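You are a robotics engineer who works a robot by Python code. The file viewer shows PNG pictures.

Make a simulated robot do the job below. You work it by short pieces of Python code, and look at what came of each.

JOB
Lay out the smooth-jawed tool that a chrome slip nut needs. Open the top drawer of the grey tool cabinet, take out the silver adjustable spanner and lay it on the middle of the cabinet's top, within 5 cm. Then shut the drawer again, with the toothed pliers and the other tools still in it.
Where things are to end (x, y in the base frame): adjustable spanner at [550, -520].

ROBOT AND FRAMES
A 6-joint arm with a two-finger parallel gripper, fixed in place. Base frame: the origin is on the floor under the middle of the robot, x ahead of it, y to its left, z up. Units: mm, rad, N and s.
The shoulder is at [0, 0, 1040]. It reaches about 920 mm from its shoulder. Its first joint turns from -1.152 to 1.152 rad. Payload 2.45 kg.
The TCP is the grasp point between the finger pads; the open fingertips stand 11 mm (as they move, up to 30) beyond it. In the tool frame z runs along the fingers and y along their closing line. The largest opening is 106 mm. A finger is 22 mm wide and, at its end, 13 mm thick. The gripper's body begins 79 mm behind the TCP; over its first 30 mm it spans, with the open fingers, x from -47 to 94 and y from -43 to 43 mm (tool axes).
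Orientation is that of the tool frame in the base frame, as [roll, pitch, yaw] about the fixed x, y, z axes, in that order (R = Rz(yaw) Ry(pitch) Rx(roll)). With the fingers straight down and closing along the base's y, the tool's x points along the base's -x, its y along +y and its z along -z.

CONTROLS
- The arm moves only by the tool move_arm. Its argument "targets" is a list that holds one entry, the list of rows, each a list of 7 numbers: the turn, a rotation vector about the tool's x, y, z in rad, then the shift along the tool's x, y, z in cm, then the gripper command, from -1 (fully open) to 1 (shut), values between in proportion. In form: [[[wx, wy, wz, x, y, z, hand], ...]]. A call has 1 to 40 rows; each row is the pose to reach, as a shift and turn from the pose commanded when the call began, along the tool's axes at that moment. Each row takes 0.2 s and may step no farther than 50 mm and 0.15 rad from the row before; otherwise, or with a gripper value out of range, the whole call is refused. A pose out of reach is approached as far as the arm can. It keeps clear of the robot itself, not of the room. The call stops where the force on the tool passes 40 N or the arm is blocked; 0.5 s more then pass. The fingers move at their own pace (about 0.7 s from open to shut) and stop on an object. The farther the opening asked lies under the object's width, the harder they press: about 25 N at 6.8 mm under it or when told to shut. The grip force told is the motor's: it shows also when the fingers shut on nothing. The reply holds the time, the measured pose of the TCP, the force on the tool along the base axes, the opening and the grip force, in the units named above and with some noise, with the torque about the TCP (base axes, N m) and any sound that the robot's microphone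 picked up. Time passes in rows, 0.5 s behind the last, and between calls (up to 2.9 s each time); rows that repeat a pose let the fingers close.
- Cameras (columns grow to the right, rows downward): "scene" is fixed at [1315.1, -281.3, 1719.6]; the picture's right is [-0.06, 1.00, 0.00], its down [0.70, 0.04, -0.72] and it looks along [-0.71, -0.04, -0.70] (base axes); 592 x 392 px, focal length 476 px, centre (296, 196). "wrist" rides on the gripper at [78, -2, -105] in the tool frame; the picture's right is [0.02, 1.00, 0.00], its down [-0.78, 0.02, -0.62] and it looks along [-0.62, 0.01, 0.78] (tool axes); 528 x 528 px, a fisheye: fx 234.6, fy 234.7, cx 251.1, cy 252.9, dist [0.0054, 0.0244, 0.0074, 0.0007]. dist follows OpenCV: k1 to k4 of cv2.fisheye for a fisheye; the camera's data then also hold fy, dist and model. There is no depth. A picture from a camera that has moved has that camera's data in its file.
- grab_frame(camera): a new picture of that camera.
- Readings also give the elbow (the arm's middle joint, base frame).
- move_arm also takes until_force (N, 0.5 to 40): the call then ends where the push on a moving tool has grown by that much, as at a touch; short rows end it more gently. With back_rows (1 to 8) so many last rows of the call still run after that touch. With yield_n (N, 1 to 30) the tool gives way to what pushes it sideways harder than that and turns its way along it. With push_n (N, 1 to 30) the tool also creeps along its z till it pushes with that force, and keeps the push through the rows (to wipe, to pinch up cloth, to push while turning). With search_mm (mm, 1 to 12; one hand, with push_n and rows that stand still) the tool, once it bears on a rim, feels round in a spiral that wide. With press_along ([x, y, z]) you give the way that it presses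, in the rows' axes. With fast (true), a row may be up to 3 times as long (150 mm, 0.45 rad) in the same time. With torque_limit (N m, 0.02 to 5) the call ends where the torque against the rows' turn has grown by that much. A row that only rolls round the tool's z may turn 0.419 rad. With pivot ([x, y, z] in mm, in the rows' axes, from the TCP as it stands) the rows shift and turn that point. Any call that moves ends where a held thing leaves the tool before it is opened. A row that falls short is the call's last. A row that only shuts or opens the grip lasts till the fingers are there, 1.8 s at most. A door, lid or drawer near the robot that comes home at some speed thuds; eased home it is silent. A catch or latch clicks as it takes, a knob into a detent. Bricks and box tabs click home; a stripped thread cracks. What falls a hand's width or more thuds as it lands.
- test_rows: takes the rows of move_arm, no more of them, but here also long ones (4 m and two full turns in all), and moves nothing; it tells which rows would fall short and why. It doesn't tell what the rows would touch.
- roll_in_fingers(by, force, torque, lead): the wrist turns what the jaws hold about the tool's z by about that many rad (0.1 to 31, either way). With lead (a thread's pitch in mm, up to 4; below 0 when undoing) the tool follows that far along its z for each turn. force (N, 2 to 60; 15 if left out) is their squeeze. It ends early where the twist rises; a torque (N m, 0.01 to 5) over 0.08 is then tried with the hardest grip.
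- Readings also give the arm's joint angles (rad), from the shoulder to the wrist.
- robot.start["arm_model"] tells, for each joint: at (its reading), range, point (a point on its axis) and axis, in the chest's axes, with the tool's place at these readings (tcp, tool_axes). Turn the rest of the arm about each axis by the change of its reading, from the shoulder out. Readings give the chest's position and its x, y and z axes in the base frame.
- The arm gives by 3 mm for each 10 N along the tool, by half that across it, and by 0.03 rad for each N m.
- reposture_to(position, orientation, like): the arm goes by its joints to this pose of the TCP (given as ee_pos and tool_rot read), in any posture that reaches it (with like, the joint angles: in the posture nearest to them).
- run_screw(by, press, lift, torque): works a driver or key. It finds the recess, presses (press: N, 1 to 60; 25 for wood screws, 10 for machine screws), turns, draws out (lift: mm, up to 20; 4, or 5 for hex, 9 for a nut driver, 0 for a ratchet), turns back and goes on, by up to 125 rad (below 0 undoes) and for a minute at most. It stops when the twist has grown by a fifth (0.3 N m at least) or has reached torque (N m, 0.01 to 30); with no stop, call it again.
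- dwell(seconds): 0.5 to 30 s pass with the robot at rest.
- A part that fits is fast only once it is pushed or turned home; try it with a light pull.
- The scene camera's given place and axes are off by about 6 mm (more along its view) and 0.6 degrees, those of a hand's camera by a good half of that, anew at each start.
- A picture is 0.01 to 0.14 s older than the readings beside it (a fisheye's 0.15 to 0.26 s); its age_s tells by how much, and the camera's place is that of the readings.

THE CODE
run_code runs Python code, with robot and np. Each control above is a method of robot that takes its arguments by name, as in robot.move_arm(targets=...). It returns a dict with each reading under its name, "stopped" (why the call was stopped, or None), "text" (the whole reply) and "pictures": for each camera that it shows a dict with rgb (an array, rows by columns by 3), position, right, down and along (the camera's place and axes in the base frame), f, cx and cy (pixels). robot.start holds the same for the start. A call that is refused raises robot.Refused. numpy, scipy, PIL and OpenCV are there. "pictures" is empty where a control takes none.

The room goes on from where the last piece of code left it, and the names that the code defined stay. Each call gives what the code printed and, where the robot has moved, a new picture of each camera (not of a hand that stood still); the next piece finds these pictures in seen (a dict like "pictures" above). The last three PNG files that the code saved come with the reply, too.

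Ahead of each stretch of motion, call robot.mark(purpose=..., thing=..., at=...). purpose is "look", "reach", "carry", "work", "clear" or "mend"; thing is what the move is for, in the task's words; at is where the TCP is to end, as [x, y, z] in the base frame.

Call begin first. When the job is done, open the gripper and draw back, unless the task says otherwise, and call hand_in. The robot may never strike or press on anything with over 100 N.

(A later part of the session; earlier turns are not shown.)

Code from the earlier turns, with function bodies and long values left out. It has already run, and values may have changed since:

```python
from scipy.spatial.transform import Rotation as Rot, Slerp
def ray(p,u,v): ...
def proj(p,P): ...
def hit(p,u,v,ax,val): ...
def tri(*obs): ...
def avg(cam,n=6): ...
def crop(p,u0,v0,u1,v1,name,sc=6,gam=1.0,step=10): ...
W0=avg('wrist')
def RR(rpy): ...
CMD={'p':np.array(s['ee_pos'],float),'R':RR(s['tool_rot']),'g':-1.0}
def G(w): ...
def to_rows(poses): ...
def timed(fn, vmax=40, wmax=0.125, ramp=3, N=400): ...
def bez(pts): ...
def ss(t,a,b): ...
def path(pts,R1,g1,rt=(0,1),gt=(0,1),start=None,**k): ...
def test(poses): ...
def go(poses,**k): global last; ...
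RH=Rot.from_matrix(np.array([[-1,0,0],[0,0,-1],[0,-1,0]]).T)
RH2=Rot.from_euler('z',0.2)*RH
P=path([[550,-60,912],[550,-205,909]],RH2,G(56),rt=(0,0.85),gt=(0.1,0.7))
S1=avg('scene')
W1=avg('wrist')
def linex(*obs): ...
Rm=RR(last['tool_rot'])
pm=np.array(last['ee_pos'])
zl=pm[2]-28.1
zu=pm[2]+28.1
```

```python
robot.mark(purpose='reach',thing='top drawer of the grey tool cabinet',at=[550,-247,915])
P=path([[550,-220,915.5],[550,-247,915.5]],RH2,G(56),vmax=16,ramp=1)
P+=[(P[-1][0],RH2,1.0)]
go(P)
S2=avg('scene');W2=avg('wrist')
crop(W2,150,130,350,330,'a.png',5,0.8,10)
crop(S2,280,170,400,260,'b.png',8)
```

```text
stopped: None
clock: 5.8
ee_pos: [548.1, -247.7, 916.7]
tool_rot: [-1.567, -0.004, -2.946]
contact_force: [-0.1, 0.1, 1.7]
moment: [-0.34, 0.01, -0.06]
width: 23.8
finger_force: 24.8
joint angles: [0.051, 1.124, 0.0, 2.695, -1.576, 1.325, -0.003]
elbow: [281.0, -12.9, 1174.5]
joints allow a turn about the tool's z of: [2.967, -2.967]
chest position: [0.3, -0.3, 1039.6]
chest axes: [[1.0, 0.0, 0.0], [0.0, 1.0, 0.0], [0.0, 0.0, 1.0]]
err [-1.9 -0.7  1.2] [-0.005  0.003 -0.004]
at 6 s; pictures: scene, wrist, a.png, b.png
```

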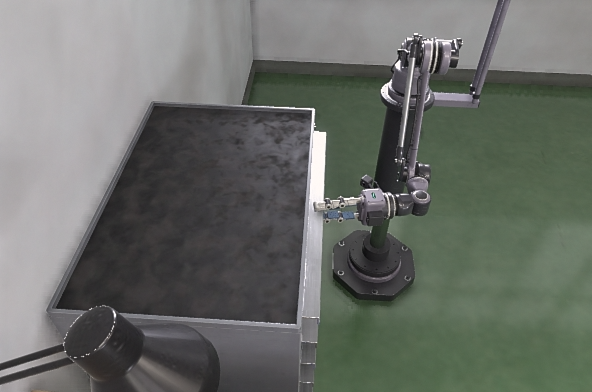

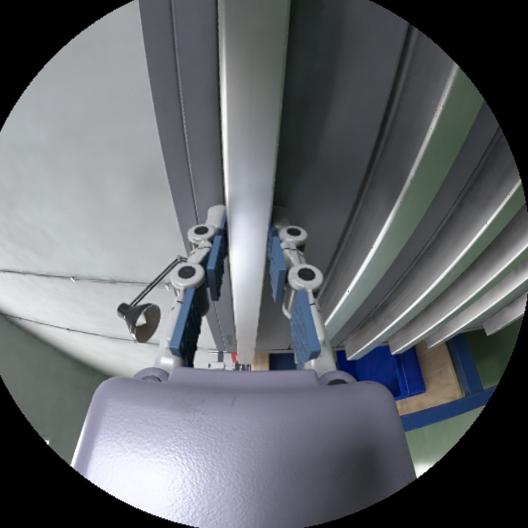

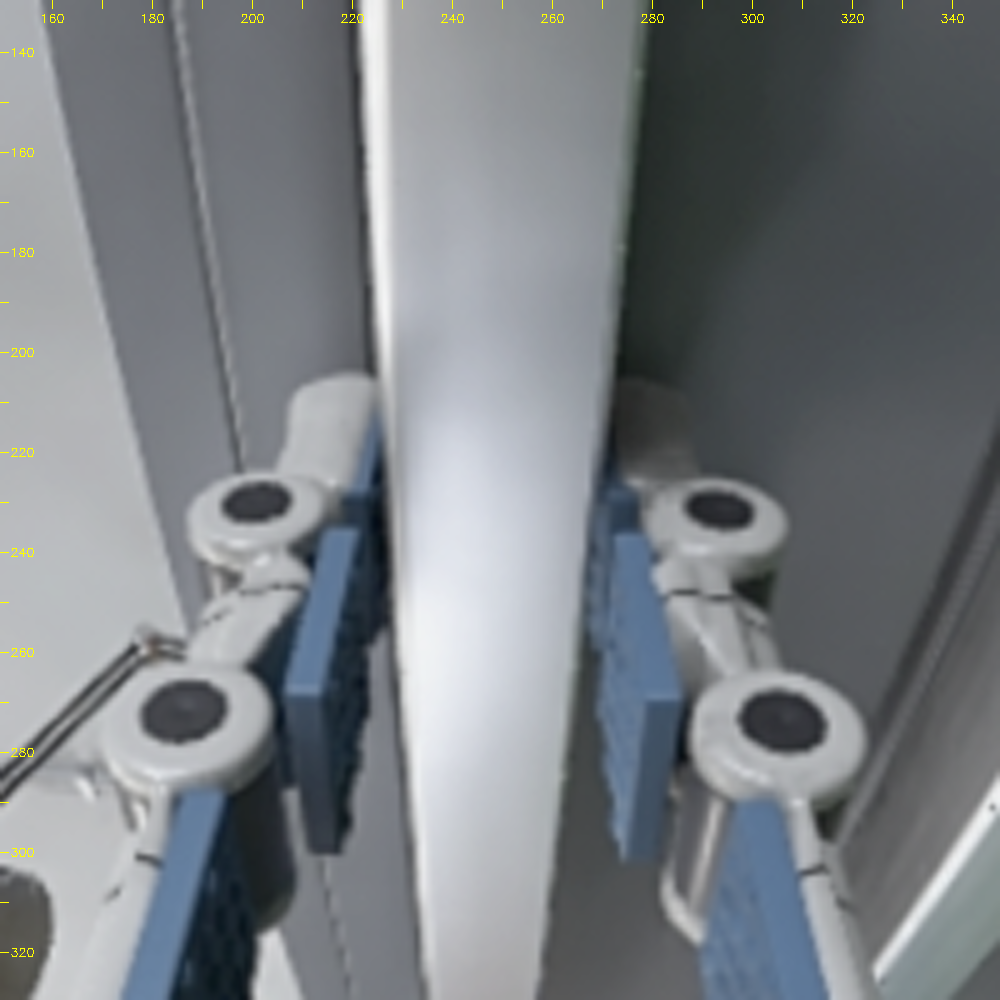

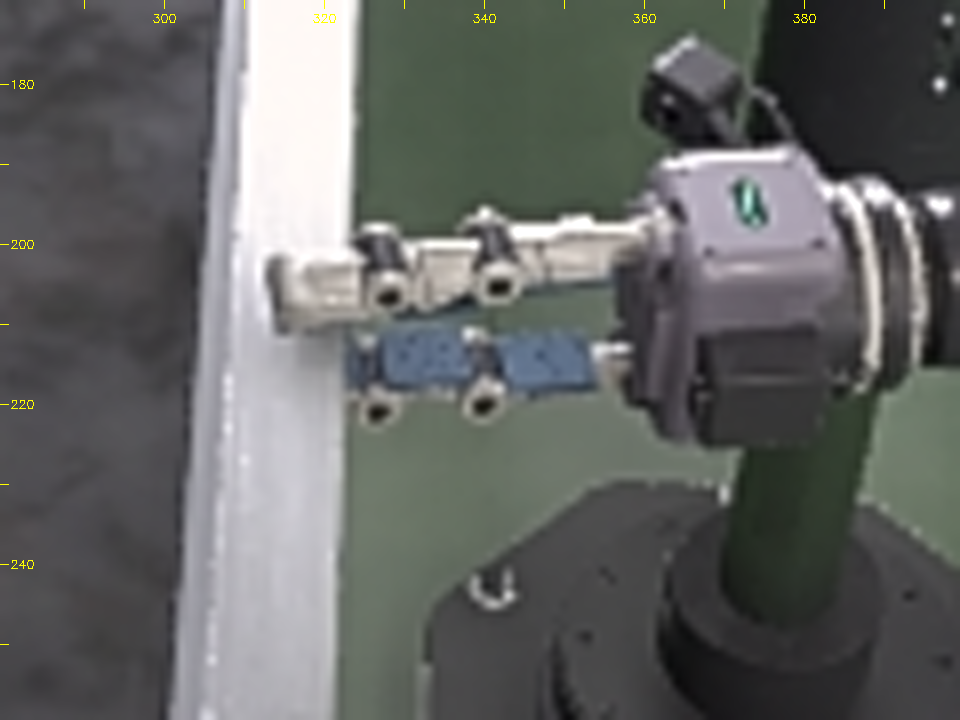

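```python
robot.mark(purpose='work',thing='top drawer of the grey tool cabinet',at=[550,23,916])
P=path([[550,23,916]],RH2,1.0,vmax=22,ramp=5)
go(P,yield_n=10)
S3=avg('scene');W3=avg('wrist')
crop(S3,290,110,480,340,'b.png',6,0.8)
```

```text
stopped: None
clock: 9.8
ee_pos: [549.5, 21.1, 916.0]
tool_rot: [-1.562, -0.006, -2.955]
contact_force: [-1.3, -3.6, 2.8]
moment: [-0.13, 0.01, 0.01]
width: 23.8
finger_force: 24.5
joint angles: [-0.447, 1.22, 0.0, 2.515, -1.58, 1.829, -0.009]
elbow: [264.8, 129.0, 1146.9]
joints allow a turn about the tool's z of: [2.967, -2.967]
chest position: [0.2, -0.4, 1039.6]
chest axes: [[1.0, 0.0, 0.0001], [0.0, 1.0, 0.0001], [-0.0001, -0.0001, 1.0]]
err [-0.5 -1.9  0. ] [-0.01   0.004 -0.013]
at 10 s; pictures: scene, wrist, b.png
```

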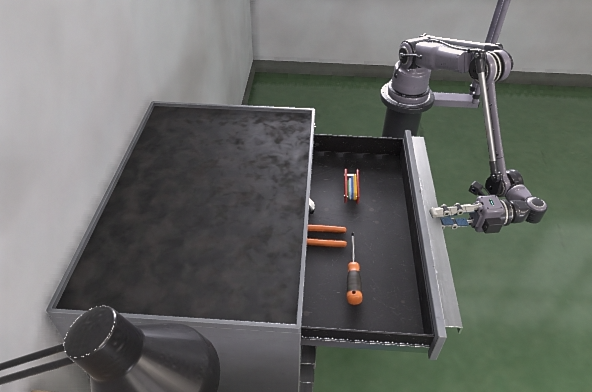

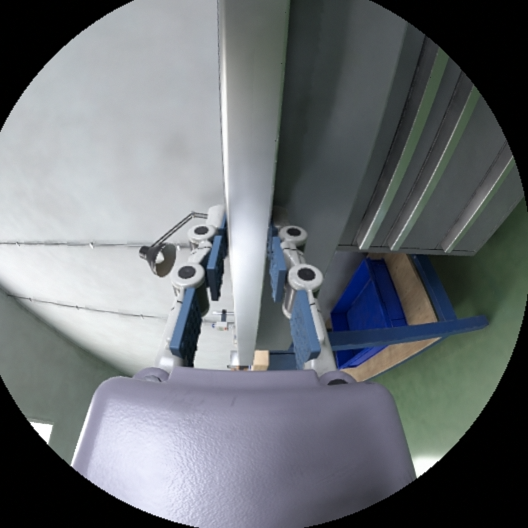

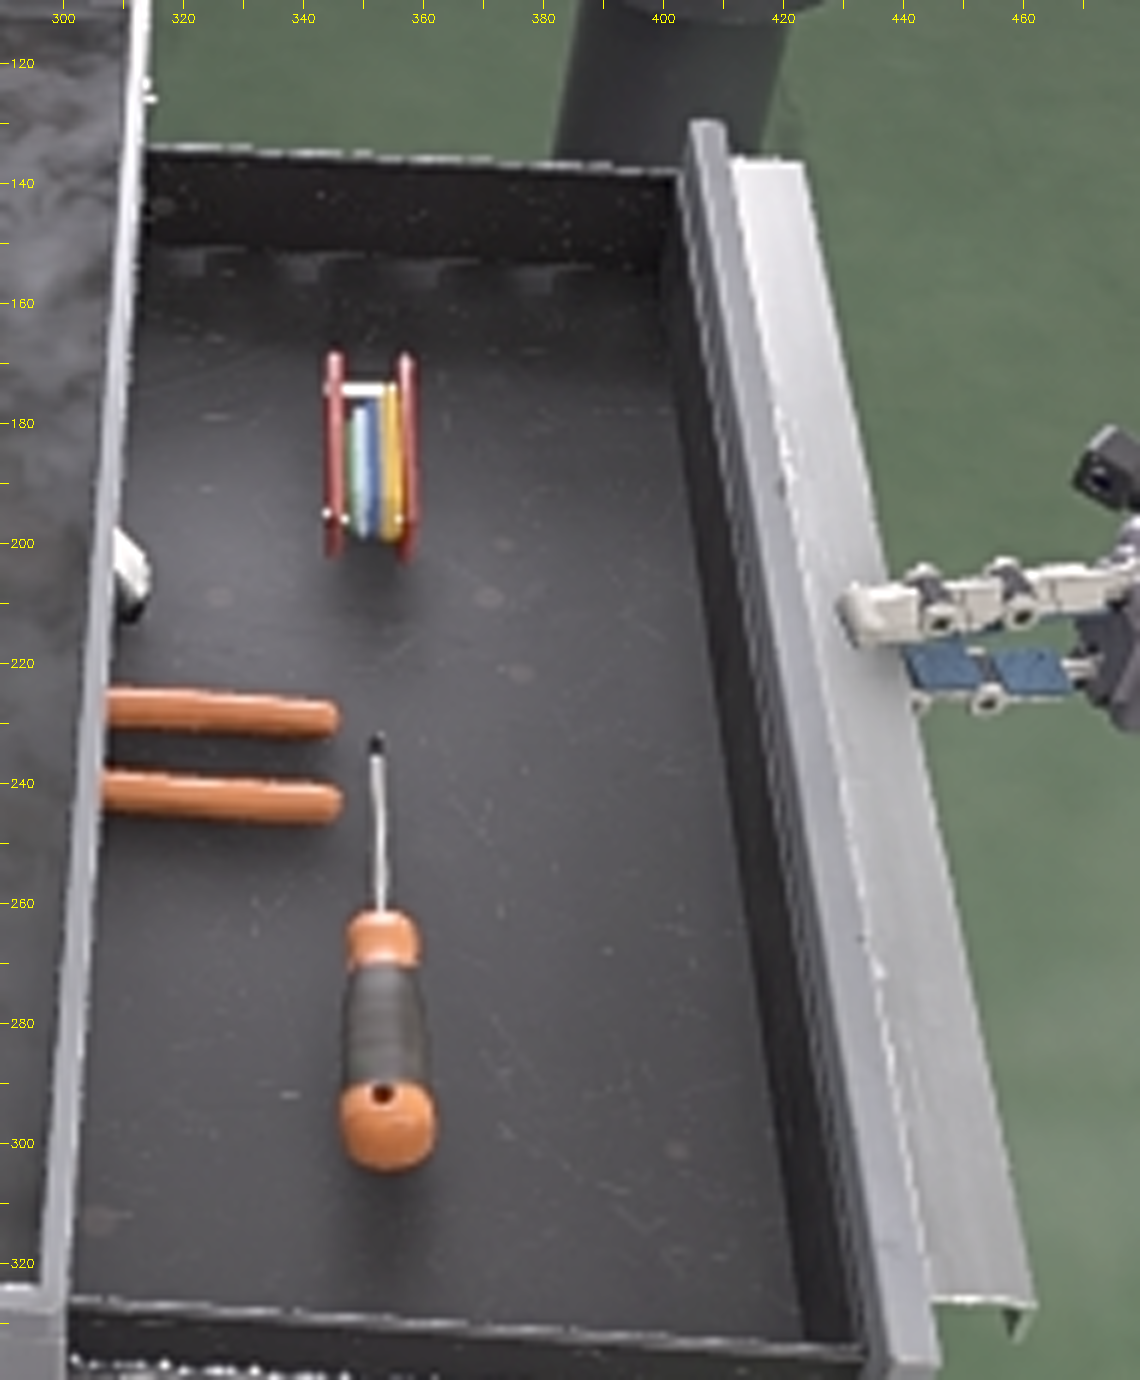

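```python
test([(np.array([549.5,y,916.]),CMD['R'],1) for y in (60,100,120,130,140,150,160,170,190)])
crop(S3,290,185,340,225,'b.png',16,0.8)
print(hit(S3,314,206,2,865))
```

```text
9 rows: would fall short: row 8, 9 (row 8: joint 5 at its end (1 is at the shoulder); short by 11.0 mm and 0.017 rad; no clear posture reaches the last pose from here; it does with the tool turned by [0.175, 0.035, 0.192] rad about the base axes)
[ 474.10169622 -287.28500784  865.        ]
at 10 s; pictures: scene, wrist, b.png
```

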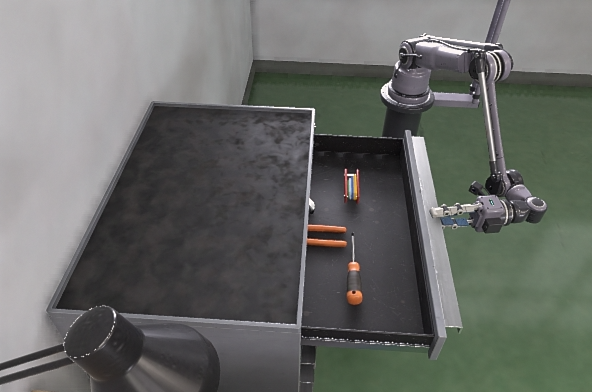

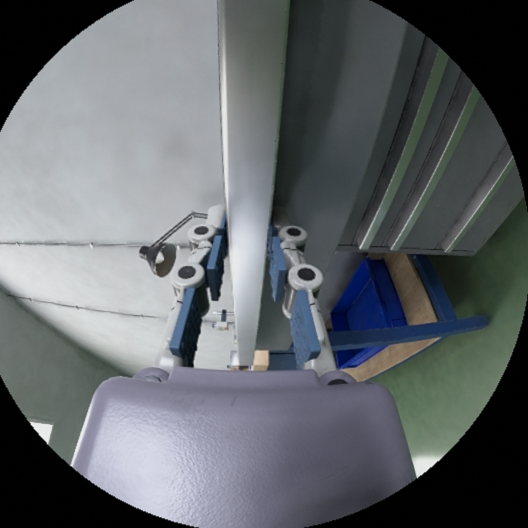

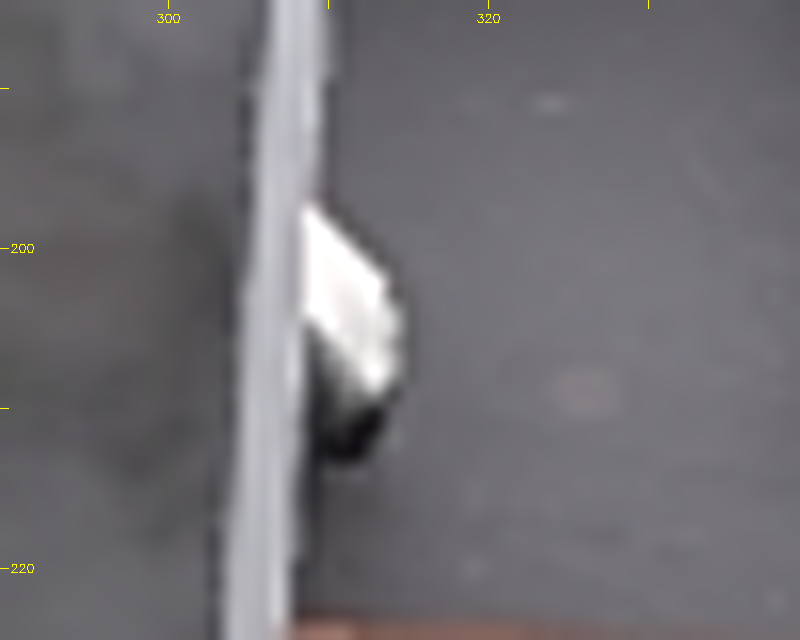

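```python
robot.mark(purpose='work',thing='top drawer of the grey tool cabinet',at=[549.5,146,916])
P=path([[549.5,146,916.5]],CMD['R'],1.0,vmax=10,ramp=1)
go(P,yield_n=10,until_force=12)
S4=avg('scene');W4=avg('wrist')
crop(S4,290,140,440,290,'b.png',8,0.8)
```

```text
stopped: stopped in row 13: the force on the tool changed by as much as was asked; the commanded pose now lies on the row's line, as far along as the tool got
clock: 15.1
ee_pos: [549.3, 126.4, 915.7]
tool_rot: [-1.558, -0.007, -2.952]
contact_force: [0.5, -0.8, 0.3]
moment: [-0.09, 0.0, 0.02]
width: 23.1
finger_force: 24.8
joint angles: [-0.604, 1.346, 0.0, 2.321, -1.585, 1.984, -0.012]
elbow: [250.9, 171.1, 1109.2]
joints allow a turn about the tool's z of: [2.967, -2.967]
chest position: [0.3, -0.3, 1039.6]
chest axes: [[1.0, 0.0001, 0.0], [-0.0001, 1.0, 0.0], [0.0, 0.0, 1.0]]
stopped in row 13: the force on the tool changed by as much as was asked; the commanded pose now lies on the row's line, as far along as the tool got
err [ -0.2 -19.6  -0.8] [-0.004  0.     0.003]
at 15 s; pictures: scene, wrist, b.png
```

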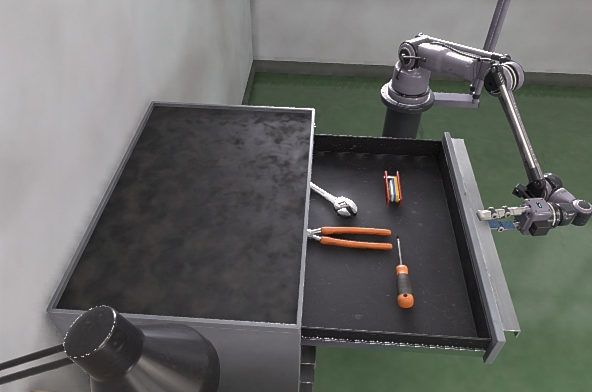

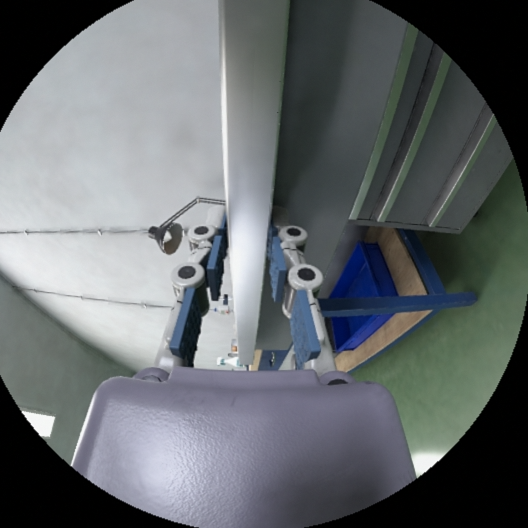

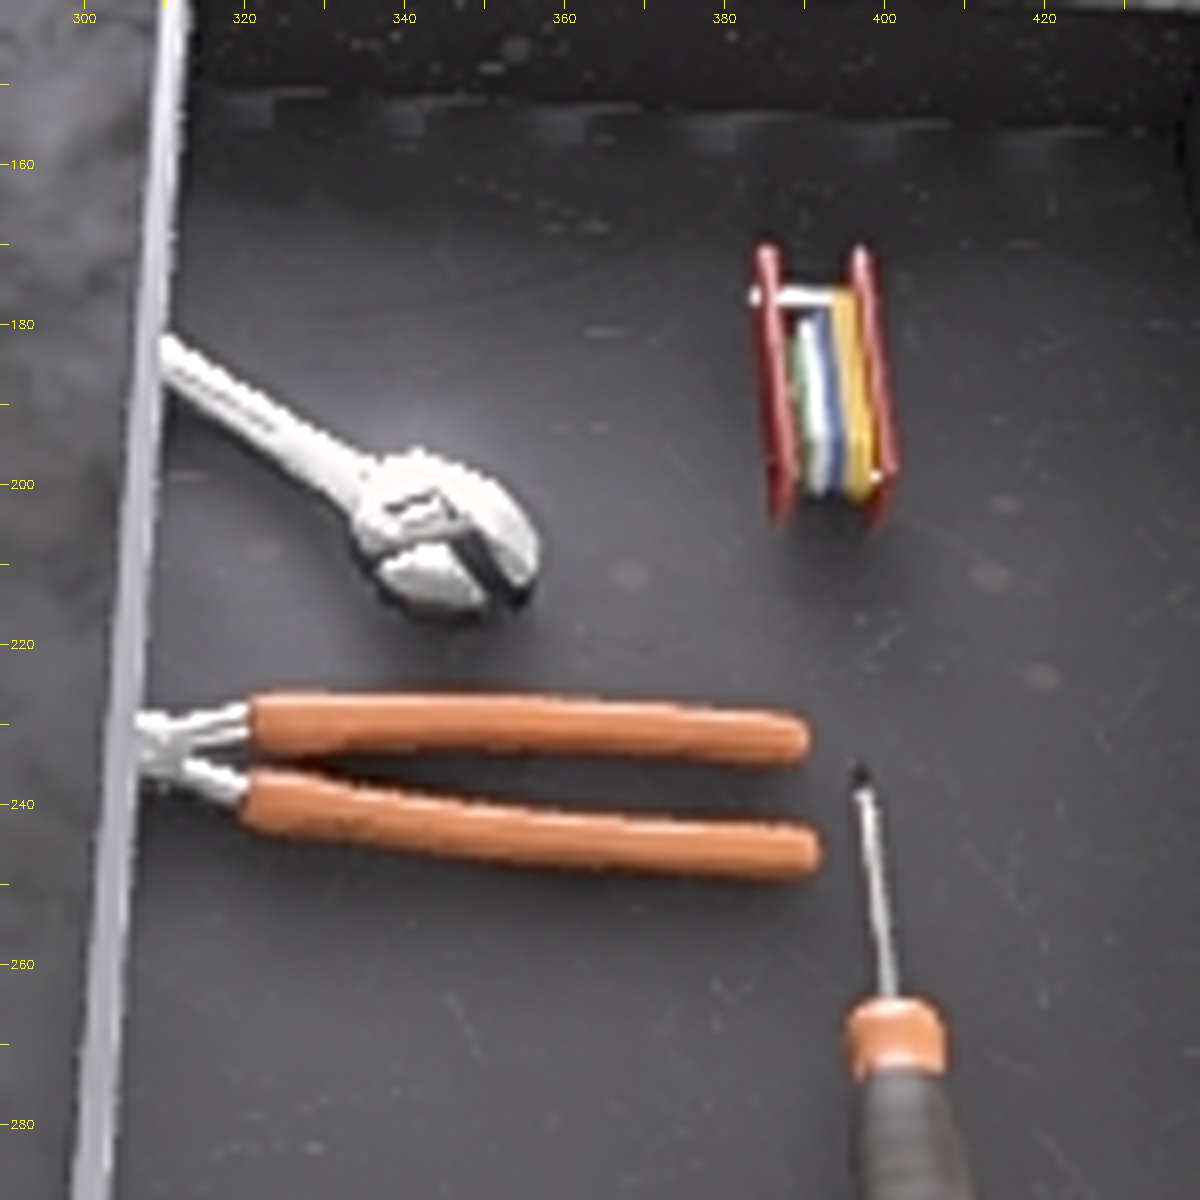

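```python
from scipy.optimize import least_squares
for z in (840,850,860,870):
    print(z,[(hit(S4,*b,2,z)-hit(S3,*a,2,z)).round(1) for a,b in [((371,209),(413.3,211.5)),((376,221.5),(420,224)),((326,209),(368,211.3))]])
# scene correction from fingertip corners at pre-grasp
def corr(p,x):
    q=dict(p);R=Rot.from_rotvec(x[3:6]);q['position']=p['position']+x[:3]
    for k in('right','down','along'):q[k]=R.apply(p[k])
    return q
pts=[(pm+Rm.apply([11,28.1,28]),(330.5,219.5)),(pm+Rm.apply([-11,28.1,28]),(331,226.5))]
def res(x):
    q=corr(S1,x);r=[]
    for X,uv in pts:r+=list((proj(q,X)-uv)/0.7)
    # rail corners, shut and open: z 928, symmetric about x 550
    for X,uv in [([550+x[6],-253,928],(319,317)),([550-x[6],-253,928],(325.5,131.5)),([550+x[6],15.5,928],(462,327)),([550-x[6],15.5,928],(423,136.5))]:
        r+=list((proj(q,X)-uv)/1.2)
    return np.r_[r,x[:3]/7,x[3:6]/0.008]
sol=least_squares(res,np.r_[np.zeros(6),290]);XS=sol.x;print(XS.round(4),sol.fun.round(1))
C4=corr(S4,XS);C3=corr(S3,XS)
for z in (840,850,860):
    print(z,[(hit(C4,*b,2,z)-hit(C3,*a,2,z)).round(1) for a,b in [((371,209),(413.3,211.5)),((376,221.5),(420,224))]])
    print('  spanner',[hit(C4,u,v,2,z+8).round(0) for u,v in [(310,184),(334,199.5),(344,204),(353,212)]])
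    print('  floor far edge',hit(C4,360,152.5,2,z).round(0))
for z in (910,920,930): print('wall tops',hit(C3,360,136.3,2,z).round(0),hit(C3,360,330.3,2,z).round(0))
for z in (975,985): print('rim',[hit(C4,u,v,2,z).round(0) for u,v in [(299.5,327.5),(314,107.5),(152,101),(47,311)]])
print('rim from W',[hit(W2,u,v,1,-290).round(0) for u,v in [(158,131),(176,220)]],[hit(W2,u,v,1,-290).round(0) for u,v in [(185,131),(197,220)]],[hit(W1,u,v,1,-290).round(0) for u,v in [(342,133),(320,215)]])
```

```text
840 [array([  2.4, 107.6,   0. ]), array([  1.8, 109. ,  -0. ]), array([  1.7, 107.4,   0. ])]
850 [array([  2.3, 106.3,   0. ]), array([  1.8, 107.8,   0. ]), array([  1.6, 106.2,   0. ])]
860 [array([  2.3, 105.1,  -0. ]), array([  1.8, 106.5,  -0. ]), array([  1.6, 105. ,  -0. ])]
870 [array([  2.3, 103.9,   0. ]), array([  1.8, 105.3,  -0. ]), array([  1.6, 103.8,   0. ])]
[ 6.093500e+00  6.984100e+00  3.960200e+00  9.800000e-03 -5.300000e-03
  2.700000e-03  2.898141e+02] [-1.4  0.   0.3 -0.2  0.4  0.5 -0.   0.4  1.  -0.5  0.7  0.   0.9  1.
  0.6  1.2 -0.7  0.3]
840 [array([  1., 108.,  -0.]), array([  0.5, 109.5,   0. ])]
  spanner [array([ 387., -288.,  848.]), array([ 441., -223.,  848.]), array([ 456., -197.,  848.]), array([ 483., -175.,  848.])]
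  floor far edge [ 234. -148.  840.]
850 [array([  1. , 106.7,   0. ]), array([  0.5, 108.2,  -0. ])]
  spanner [array([ 398., -288.,  858.]), array([ 451., -224.,  858.]), array([ 466., -198.,  858.]), array([ 492., -176.,  858.])]
  floor far edge [ 246. -150.  850.]
860 [array([  1. , 105.5,   0. ]), array([  0.5, 107. ,   0. ])]
  spanner [array([ 408., -288.,  868.]), array([ 461., -224.,  868.]), array([ 476., -199.,  868.]), array([ 502., -177.,  868.])]
  floor far edge [ 258. -151.  860.]
wall tops [ 249. -156.  910.] [ 851. -175.  910.]
wall tops [ 262. -157.  920.] [ 856. -176.  920.]
wall tops [ 275. -159.  930.] [ 862. -178.  930.]
rim [array([ 890., -289.,  975.]), array([ 214., -288.,  975.]), array([ 217., -740.,  975.]), array([ 889., -741.,  975.])]
rim [array([ 896., -288.,  985.]), array([ 229., -288.,  985.]), array([ 232., -734.,  985.]), array([ 894., -734.,  985.])]
rim from W [array([ 496., -290.,  972.]), array([ 567., -290.,  973.])] [array([ 498., -290.,  955.]), array([ 567., -290.,  956.])] [array([ 510., -290.,  840.]), array([ 596., -290.,  840.])]
at 15 s; pictures: none, as the robot has not moved
```

```python
from scipy.interpolate import CubicSpline, PchipInterpolator
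def Rgrasp(az,tilt):
    a=np.array([np.cos(az),np.sin(az),0]);up=np.array([0,0,1.])
    z=-(np.cos(tilt)*up+np.sin(tilt)*a);x=np.cos(tilt)*a-np.sin(tilt)*up
    return Rot.from_matrix(np.array([x,np.cross(z,x),z]).T)
def boxpts(lo,hi,n=5):
    g=np.meshgrid(*[np.linspace(a,b,n) for a,b in zip(lo,hi)]);return np.stack([q.ravel() for q in g],1)
def hand(g):
    w=(1-g)*53/2
    return np.vstack([boxpts([-11,w,0],[11,w+13,30]),boxpts([-11,-w-13,0],[11,-w,30]),boxpts([-15,w,-79],[15,w+20,5]),boxpts([-15,-w-20,-79],[15,-w,5]),
      boxpts([-47,-43,-150],[47,43,-79],7),boxpts([47,-20,-135],[98,20,-85]),boxpts([-42,-42,-265],[42,42,-150])])
def dbox(P,lo,hi):
    d=np.maximum(np.array(lo)-P,P-np.array(hi));return (np.linalg.norm(np.maximum(d,0),axis=1)+np.minimum(d.max(1),0)).min()
def boxes(ext): return {'cab':([210,-750,0],[890,-289,958]),'rimF':([210,-298,0],[890,-289,973]),'front':([230,-308+ext,838],[870,-290+ext,937]),'rail':([260,-290+ext,903],[840,-253+ext,929]),'floor':([245,-290,840],[855,-300+ext,852])}
def clear(poses,ext,extra=None):
    B=boxes(ext)
    for i,(p,R,g) in enumerate(poses):
        H=hand(g) if extra is None else extra
        Pn=p+R.apply(H);print(i,np.round(p),round(g,2),{k:int(dbox(Pn,*b)) for k,b in B.items()})
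az=np.radians(50.4);tilt=np.radians(24)
RG=Rgrasp(az,tilt)
tip=np.array([443,-236,858.]);pg=tip-RG.apply([0,0,29]);pre=pg-RG.apply([0,0,65])
print(pg,pre)
p0=CMD['p'].copy();R0=CMD['R']
Ra=Rot.from_euler('z',0.12)*R0
Rb=Rot.from_euler('z',0.2)*Rot.from_euler('x',0.45)*R0
tk=np.array([0,0.12,0.3,0.55,0.8,1])
cs=PchipInterpolator(tk,[p0,[548,166,920],[540,160,985],[515,40,1040],[485,-135,1010],pre])
sl=Slerp([0,0.12,0.3,0.93,1],Rot.concatenate([R0,Ra,Rb,RG,RG]))
PA=[(p0,R0,G(46))]+timed(lambda t:(cs(t),sl(t),G(46)),vmax=36,wmax=0.135,ramp=2)
test(PA);clear(PA+[(pg,RG,G(46))],374)
for azp in (137,120,105):
    RP=Rgrasp(np.radians(azp),tilt);a=np.array([np.cos(np.radians(azp)),np.sin(np.radians(azp)),0])
    pp=np.array([550,-520,965])+12*a-RP.apply([0,0,29])
    print(azp,pp);test(PA+[(pg,RG,0),(pg+[0,75,40],RG,1),(pg+[0,75,170],RG,1),(pp+[0,0,50],RP,1),(pp,RP,1)])
```

```text
[ 450.51864712 -226.91151688  884.49281827] [ 467.37078722 -206.54077884  943.87327302]
27 rows: every row is in reach
0 [549. 126. 916.] 0.13 {'cab': 383, 'rimF': 383, 'front': 10, 'rail': 9, 'floor': 34}
1 [549. 138. 916.] 0.13 {'cab': 395, 'rimF': 395, 'front': 22, 'rail': 9, 'floor': 42}
2 [549. 162. 918.] 0.13 {'cab': 418, 'rimF': 418, 'front': 45, 'rail': 11, 'floor': 63}
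3 [547. 166. 928.] 0.13 {'cab': 419, 'rimF': 419, 'front': 49, 'rail': 14, 'floor': 73}
4 [545. 164. 949.] 0.13 {'cab': 414, 'rimF': 414, 'front': 52, 'rail': 16, 'floor': 86}
5 [542. 162. 973.] 0.13 {'cab': 410, 'rimF': 409, 'front': 55, 'rail': 21, 'floor': 103}
6 [539. 159. 988.] 0.13 {'cab': 406, 'rimF': 405, 'front': 58, 'rail': 27, 'floor': 114}
7 [537. 151. 999.] 0.13 {'cab': 399, 'rimF': 398, 'front': 55, 'rail': 29, 'floor': 119}
8 [ 534.  138. 1009.] 0.13 {'cab': 388, 'rimF': 386, 'front': 49, 'rail': 33, 'floor': 122}
9 [ 530.  121. 1018.] 0.13 {'cab': 374, 'rimF': 372, 'front': 44, 'rail': 42, 'floor': 125}
10 [ 526.  102. 1027.] 0.13 {'cab': 358, 'rimF': 354, 'front': 44, 'rail': 51, 'floor': 129}
11 [ 522.   81. 1034.] 0.13 {'cab': 339, 'rimF': 335, 'front': 50, 'rail': 59, 'floor': 135}
12 [ 519.   59. 1038.] 0.13 {'cab': 320, 'rimF': 315, 'front': 57, 'rail': 69, 'floor': 140}
13 [ 515.   39. 1040.] 0.13 {'cab': 301, 'rimF': 297, 'front': 65, 'rail': 77, 'floor': 142}
14 [ 511.   17. 1039.] 0.13 {'cab': 282, 'rimF': 277, 'front': 73, 'rail': 89, 'floor': 142}
15 [ 507.   -8. 1037.] 0.13 {'cab': 259, 'rimF': 254, 'front': 87, 'rail': 87, 'floor': 141}
16 [ 502.  -35. 1033.] 0.13 {'cab': 233, 'rimF': 230, 'front': 79, 'rail': 86, 'floor': 138}
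17 [ 498.  -62. 1029.] 0.13 {'cab': 203, 'rimF': 201, 'front': 78, 'rail': 87, 'floor': 135}
18 [ 494.  -88. 1023.] 0.13 {'cab': 175, 'rimF': 172, 'front': 81, 'rail': 96, 'floor': 131}
19 [ 490. -111. 1018.] 0.13 {'cab': 149, 'rimF': 146, 'front': 94, 'rail': 111, 'floor': 126}
20 [ 486. -131. 1011.] 0.13 {'cab': 126, 'rimF': 124, 'front': 110, 'rail': 127, 'floor': 122}
21 [ 482. -147. 1005.] 0.13 {'cab': 108, 'rimF': 106, 'front': 121, 'rail': 140, 'floor': 116}
22 [ 479. -162.  996.] 0.13 {'cab': 90, 'rimF': 89, 'front': 134, 'rail': 153, 'floor': 109}
23 [ 476. -175.  985.] 0.13 {'cab': 74, 'rimF': 74, 'front': 147, 'rail': 167, 'floor': 99}
24 [ 473. -187.  973.] 0.13 {'cab': 61, 'rimF': 61, 'front': 162, 'rail': 181, 'floor': 88}
25 [ 469. -201.  954.] 0.13 {'cab': 47, 'rimF': 47, 'front': 167, 'rail': 187, 'floor': 70}
26 [ 467. -207.  944.] 0.13 {'cab': 42, 'rimF': 42, 'front': 169, 'rail': 189, 'floor': 59}
27 [ 451. -227.  884.] 0.13 {'cab': 21, 'rimF': 21, 'front': 171, 'rail': 190, 'floor': 0}
137 [ 532.59717345 -503.7716017   991.49281827]
32 rows: every row is in reach
120 [ 538.10231868 -499.39261145  991.49281827]
32 rows: every row is in reach
105 [ 543.84130696 -497.01544467  991.49281827]
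32 rows: every row is in reach
at 15 s; pictures: scene, wrist
```

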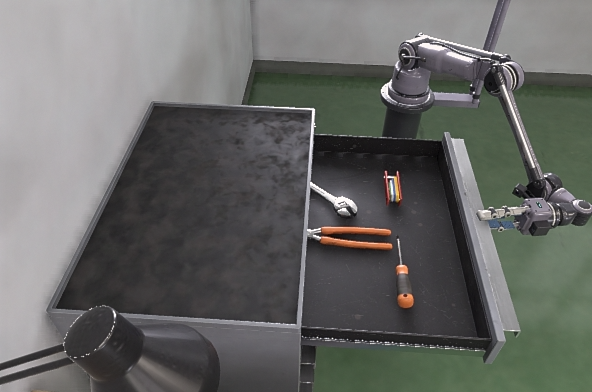

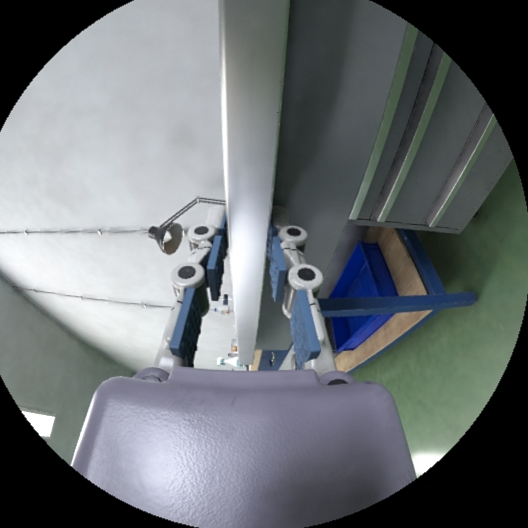

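```python
p1=np.array([548,170,917.])
Ra=Rot.from_euler('z',0.13)*R0
robot.mark(purpose='clear',thing='top drawer of the grey tool cabinet',at=list(map(float,p1)))
P=[(p0,R0,G(46))]+path([p1],Ra,G(46),start=(p0,R0,G(46)),vmax=25,ramp=1)
r=go(P)
if not r['stopped'] and r['ee_pos'][1]>162:
    cs=PchipInterpolator([0,0.2,0.49,0.77,1],[p1,[540,160,985],[515,40,1035],[485,-135,1008],pre])
    sl=Slerp([0,0.2,0.93,1],Rot.concatenate([Ra,Rb,RG,RG]))
    PA=timed(lambda t:(cs(t),sl(t),G(46)),vmax=36,wmax=0.135,ramp=2)
    t=robot.test_rows(targets=[to_rows(PA)])['text'];print(t)
    if 'every row' in t:
        robot.mark(purpose='reach',thing='silver adjustable spanner',at=[float(round(v)) for v in pg])
        go(PA)
        S5=avg('scene');W5=avg('wrist')
        crop(W5,130,110,370,380,'a.png',5,0.8,10)
        crop(S5,280,90,440,260,'b.png',6,0.8)
```

```text
stopped: None
clock: 16.4
ee_pos: [546.8, 171.3, 916.6]
tool_rot: [-1.559, -0.007, -2.823]
contact_force: [-0.2, 0.2, 0.5]
moment: [-0.02, 0.01, -0.04]
width: 46.3
finger_force: 0.1
joint angles: [-0.681, 1.337, 0.0, 2.33, -1.585, 1.932, -0.012]
elbow: [235.4, 191.2, 1112.4]
joints allow a turn about the tool's z of: [2.967, -2.967]
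chest position: [0.3, -0.3, 1039.6]
chest axes: [[1.0, -0.0001, 0.0], [0.0001, 1.0, 0.0], [0.0, 0.0, 1.0]]
err [-1.2  1.3 -0.4] [ 0.001  0.    -0.001]
every row is in reach
stopped: None
clock: 21.8
ee_pos: [467.8, -206.5, 941.1]
tool_rot: [-3.135, 0.417, 0.884]
contact_force: [0.3, -0.5, -0.2]
moment: [0.01, -0.03, 0.03]
width: 46.3
finger_force: 0.0
joint angles: [0.253, 0.66, 0.0, 2.07, -0.379, 1.747, 1.972]
elbow: [186.1, -48.5, 1286.7]
joints allow a turn about the tool's z of: [1.047, -4.887]
chest position: [0.3, -0.3, 1039.6]
chest axes: [[1.0, 0.0, 0.0], [0.0, 1.0, 0.0], [0.0, 0.0, 1.0]]
err [ 0.4  0.  -2.8] [0.005 0.003 0.002]
at 22 s; pictures: scene, wrist, a.png, b.png
```

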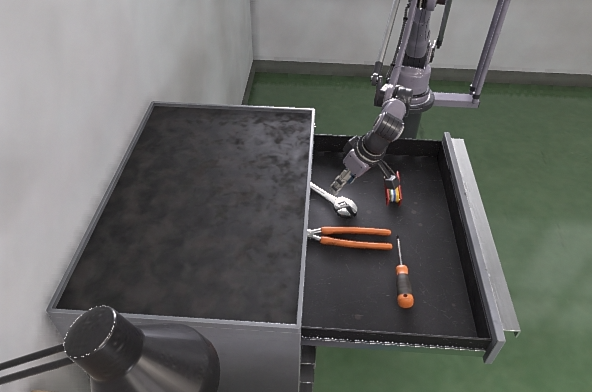

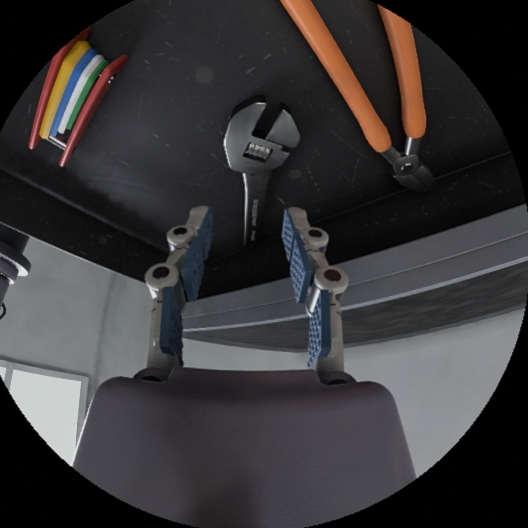

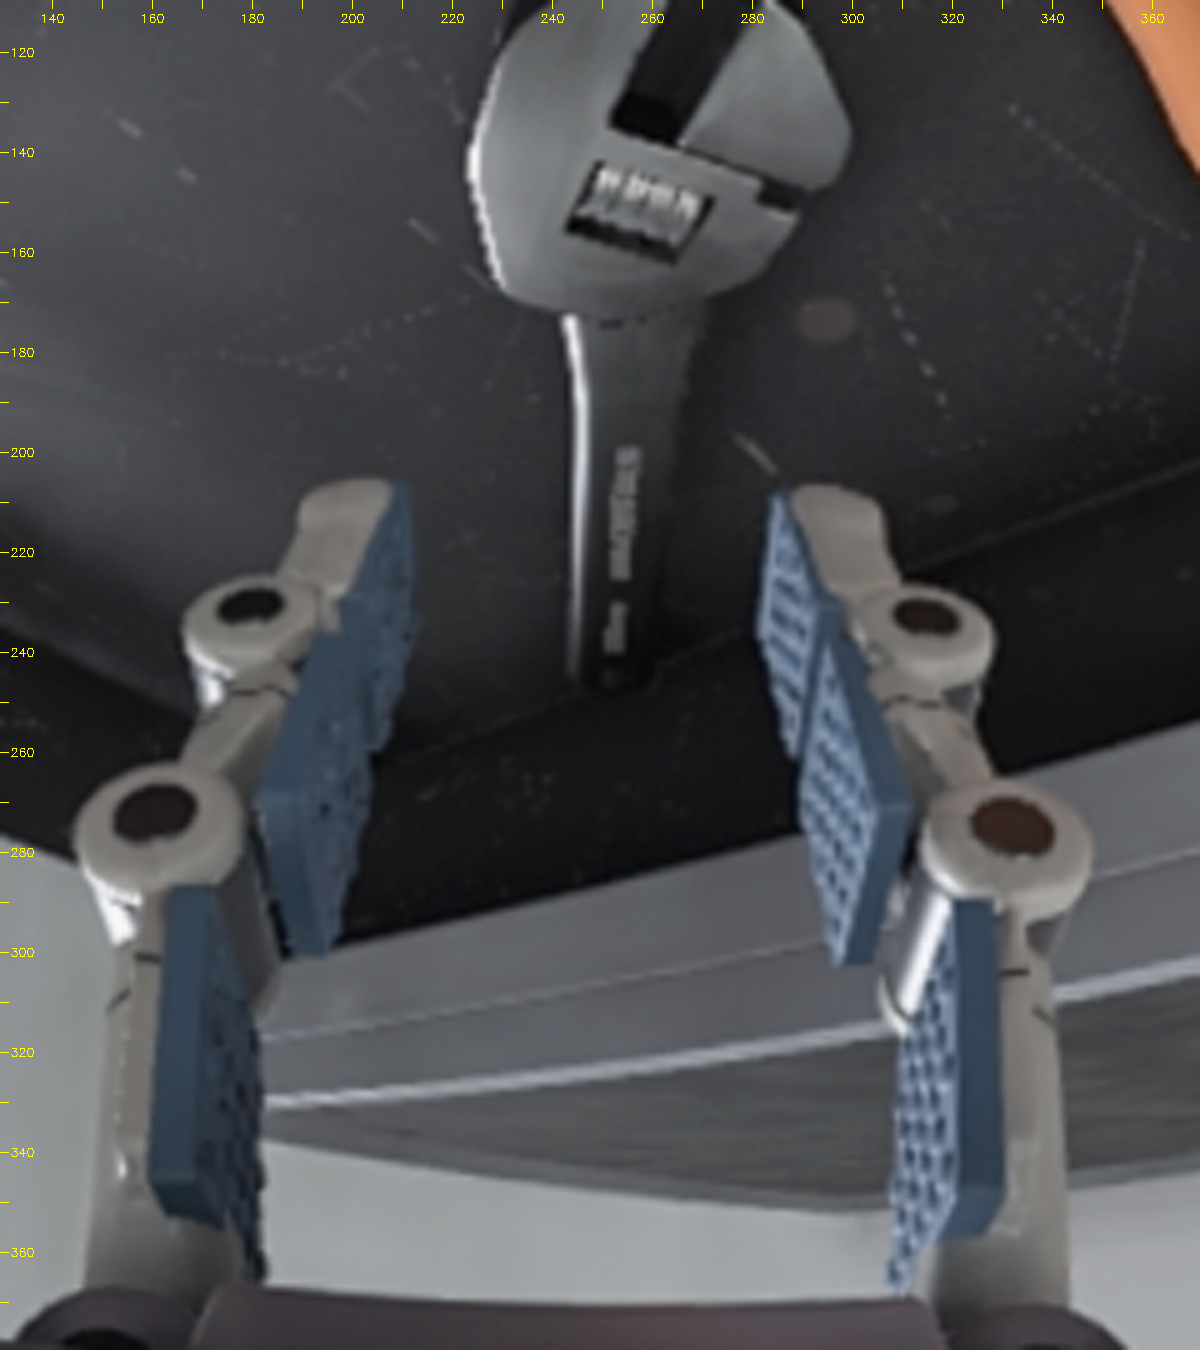

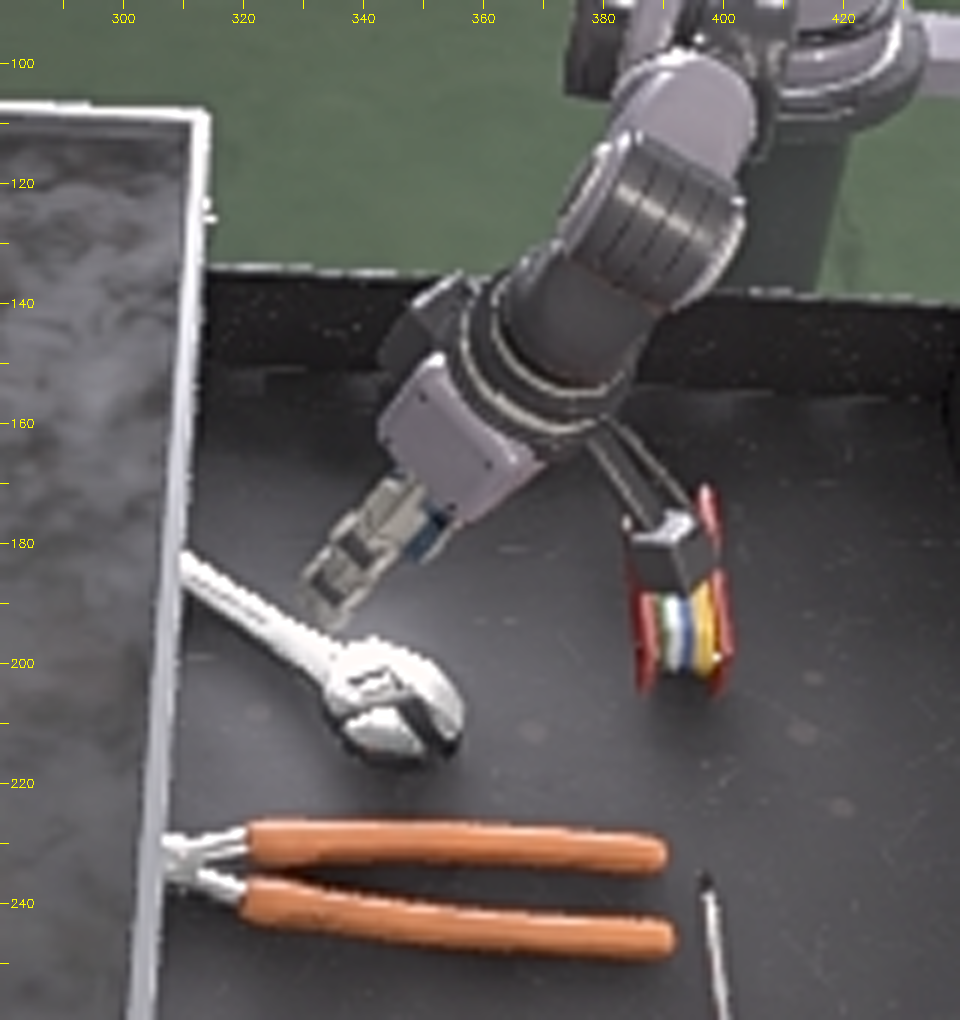

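```python
def wc(W,r):
    q=dict(W);q['position']=W['position']+RR(r['tool_rot']).apply([0,2.7,4]);return q
V5=wc(W5,last);C5=corr(S5,XS);r5=last
print('spot1',tri((V5,204,74),(C5,368,211.3)),'spot2',tri((V5,294.5,173.5),(C5,322.5,208.5)),'worm',tri((V5,258,150),(C5,341.5,203.5)))
R5=RR(last['tool_rot']);p5=np.array(last['ee_pos'])
print('tips',[proj(V5,p5+R5.apply([x,y,29])).round(1) for x in (11,-11) for y in(-23.1,23.1)], [proj(C5,p5+R5.apply([x,30,29])).round(1) for x in (11,-11)])
for z in (858,862,866):
    print(z,[hit(V5,u,v,2,z).round(1) for u,v in [(256,199),(253.5,225),(252.5,240),(251.5,247)]],'edges',[hit(V5,u,v,2,z-2).round(1) for u,v in [(242,174),(270,173),(244,190),(266.5,190),(244,205),(264.5,205)]])
    print('   head',[hit(V5,u,v,2,z+3).round(1) for u,v in [(255,173),(262,103)]])
print('rim',[hit(V5,u,v,1,-290).round(0) for u,v in [(190,329),(300,315),(360,302.5)]],'opening top',[hit(V5,u,v,1,-290).round(0) for u,v in [(200,299),(285,279)]],'back',[hit(V5,u,v,1,-742).round(0) for u,v in [(250,346),(250,350)]])
print('back wall',[hit(V5,u,v,2,853).round(0) for u,v in [(215,260),(340,212)]])
crop(W5,210,90,310,260,'a.png',8,0.5,10)
```

```text
spot1 (array([ 487.3, -139.6,  859.2]), [1.4, 1.4]) spot2 (array([ 481.3, -252. ,  852.7]), [0.6, 0.6]) worm (array([ 477.3, -204.5,  868.6]), [1.9, 1.9])
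tips [array([210.2, 205.1]), array([283.9, 206.3]), array([212.5, 234.1]), array([280.7, 235.3])] [array([334. , 195.5]), array([327.9, 188.9])]
858 [array([ 438.1, -254. ,  858. ]), array([ 409.7, -286.7,  858. ]), array([ 389.1, -311.1,  858. ]), array([ 377.5, -324. ,  858. ])] edges [array([ 447.2, -222.7,  856. ]), array([ 466.6, -236. ,  856. ]), array([ 435.7, -239.2,  856. ]), array([ 451.9, -251.6,  856. ]), array([ 421.8, -255.9,  856. ]), array([ 437.8, -268. ,  856. ])]
   head [array([ 459.4, -224.9,  861. ]), array([ 501.1, -178.1,  861. ])]
862 [array([ 440.9, -250.4,  862. ]), array([ 413.3, -282.1,  862. ]), array([ 393.3, -305.9,  862. ]), array([ 381.9, -318.4,  862. ])] edges [array([ 449.7, -220. ,  860. ]), array([ 468.6, -232.9,  860. ]), array([ 438.5, -236. ,  860. ]), array([ 454.3, -248. ,  860. ]), array([ 425. , -252.2,  860. ]), array([ 440.6, -264. ,  860. ])]
   head [array([ 461.6, -221.9,  865. ]), array([ 502.2, -176.5,  865. ])]
866 [array([ 443.7, -246.7,  866. ]), array([ 416.8, -277.6,  866. ]), array([ 397.5, -300.6,  866. ]), array([ 386.4, -312.8,  866. ])] edges [array([ 452.2, -217.2,  864. ]), array([ 470.6, -229.8,  864. ]), array([ 441.3, -232.8,  864. ]), array([ 456.7, -244.5,  864. ]), array([ 428.2, -248.5,  864. ]), array([ 443.4, -260. ,  864. ])]
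   head [array([ 463.9, -219. ,  869. ]), array([ 503.3, -174.9,  869. ])]
rim [array([ 314., -290.,  962.]), array([ 456., -290.,  962.]), array([ 506., -290.,  962.])] opening top [array([ 328., -290.,  927.]), array([ 443., -290.,  928.])] back [array([  43., -742.,  933.]), array([  43., -742.,  947.])]
back wall [array([ 304., -329.,  853.]), array([ 496., -327.,  853.])]
at 22 s; pictures: a.png
```

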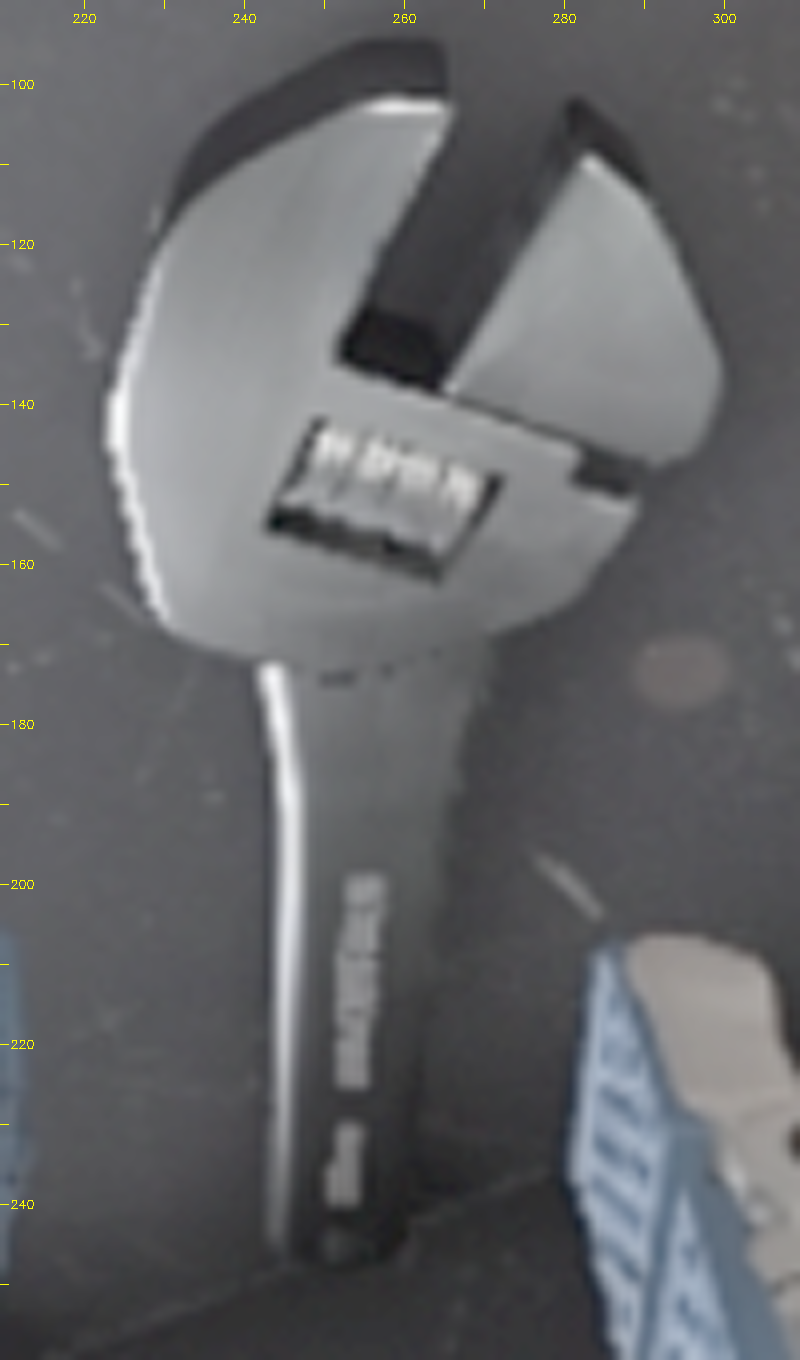

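```python
az=np.radians(49.3);RG=Rgrasp(az,tilt)
tip=np.array([445.8,-243.0,854+4.5]);pg=tip-RG.apply([0,0,29.5])
robot.mark(purpose='reach',thing='silver adjustable spanner',at=[float(round(v)) for v in pg])
pa=pg+np.array([0,0,2])-RG.apply([0,0,12])
P=path([pa-RG.apply([0,0,22]),pa],RG,G(40),vmax=18,ramp=2)
clear(P+[(pg,RG,G(40))],374)
go(P)
S6=avg('scene');W6=avg('wrist');V6=wc(W6,last);r6=last
crop(W6,170,110,340,290,'a.png',6,0.6,10)
```

```text
0 [ 466. -210.  939.] 0.14 {'cab': 39, 'rimF': 39, 'front': 171, 'rail': 190, 'floor': 55}
1 [ 464. -216.  929.] 0.17 {'cab': 33, 'rimF': 33, 'front': 174, 'rail': 193, 'floor': 45}
2 [ 461. -224.  914.] 0.2 {'cab': 26, 'rimF': 26, 'front': 177, 'rail': 196, 'floor': 30}
3 [ 458. -228.  904.] 0.23 {'cab': 22, 'rimF': 22, 'front': 178, 'rail': 198, 'floor': 19}
4 [ 457. -230.  898.] 0.25 {'cab': 20, 'rimF': 20, 'front': 179, 'rail': 198, 'floor': 14}
5 [ 454. -234.  885.] 0.25 {'cab': 16, 'rimF': 16, 'front': 180, 'rail': 199, 'floor': 1}
stopped: None
clock: 23.1
ee_pos: [456.1, -228.1, 897.0]
tool_rot: [-3.136, 0.418, 0.862]
contact_force: [-0.6, 0.2, 1.0]
moment: [-0.01, 0.0, 0.01]
width: 40.6
finger_force: 0.0
joint angles: [0.302, 0.728, 0.0, 2.197, -0.384, 1.738, 1.946]
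elbow: [198.4, -57.9, 1271.8]
joints allow a turn about the tool's z of: [1.047, -4.887]
chest position: [0.3, -0.3, 1039.6]
chest axes: [[1.0, 0.0, 0.0], [0.0, 1.0, 0.0], [0.0, 0.0, 1.0]]
err [-0.7  2.1 -1.4] [ 0.004  0.003 -0.001]
at 23 s; pictures: scene, wrist, a.png
```

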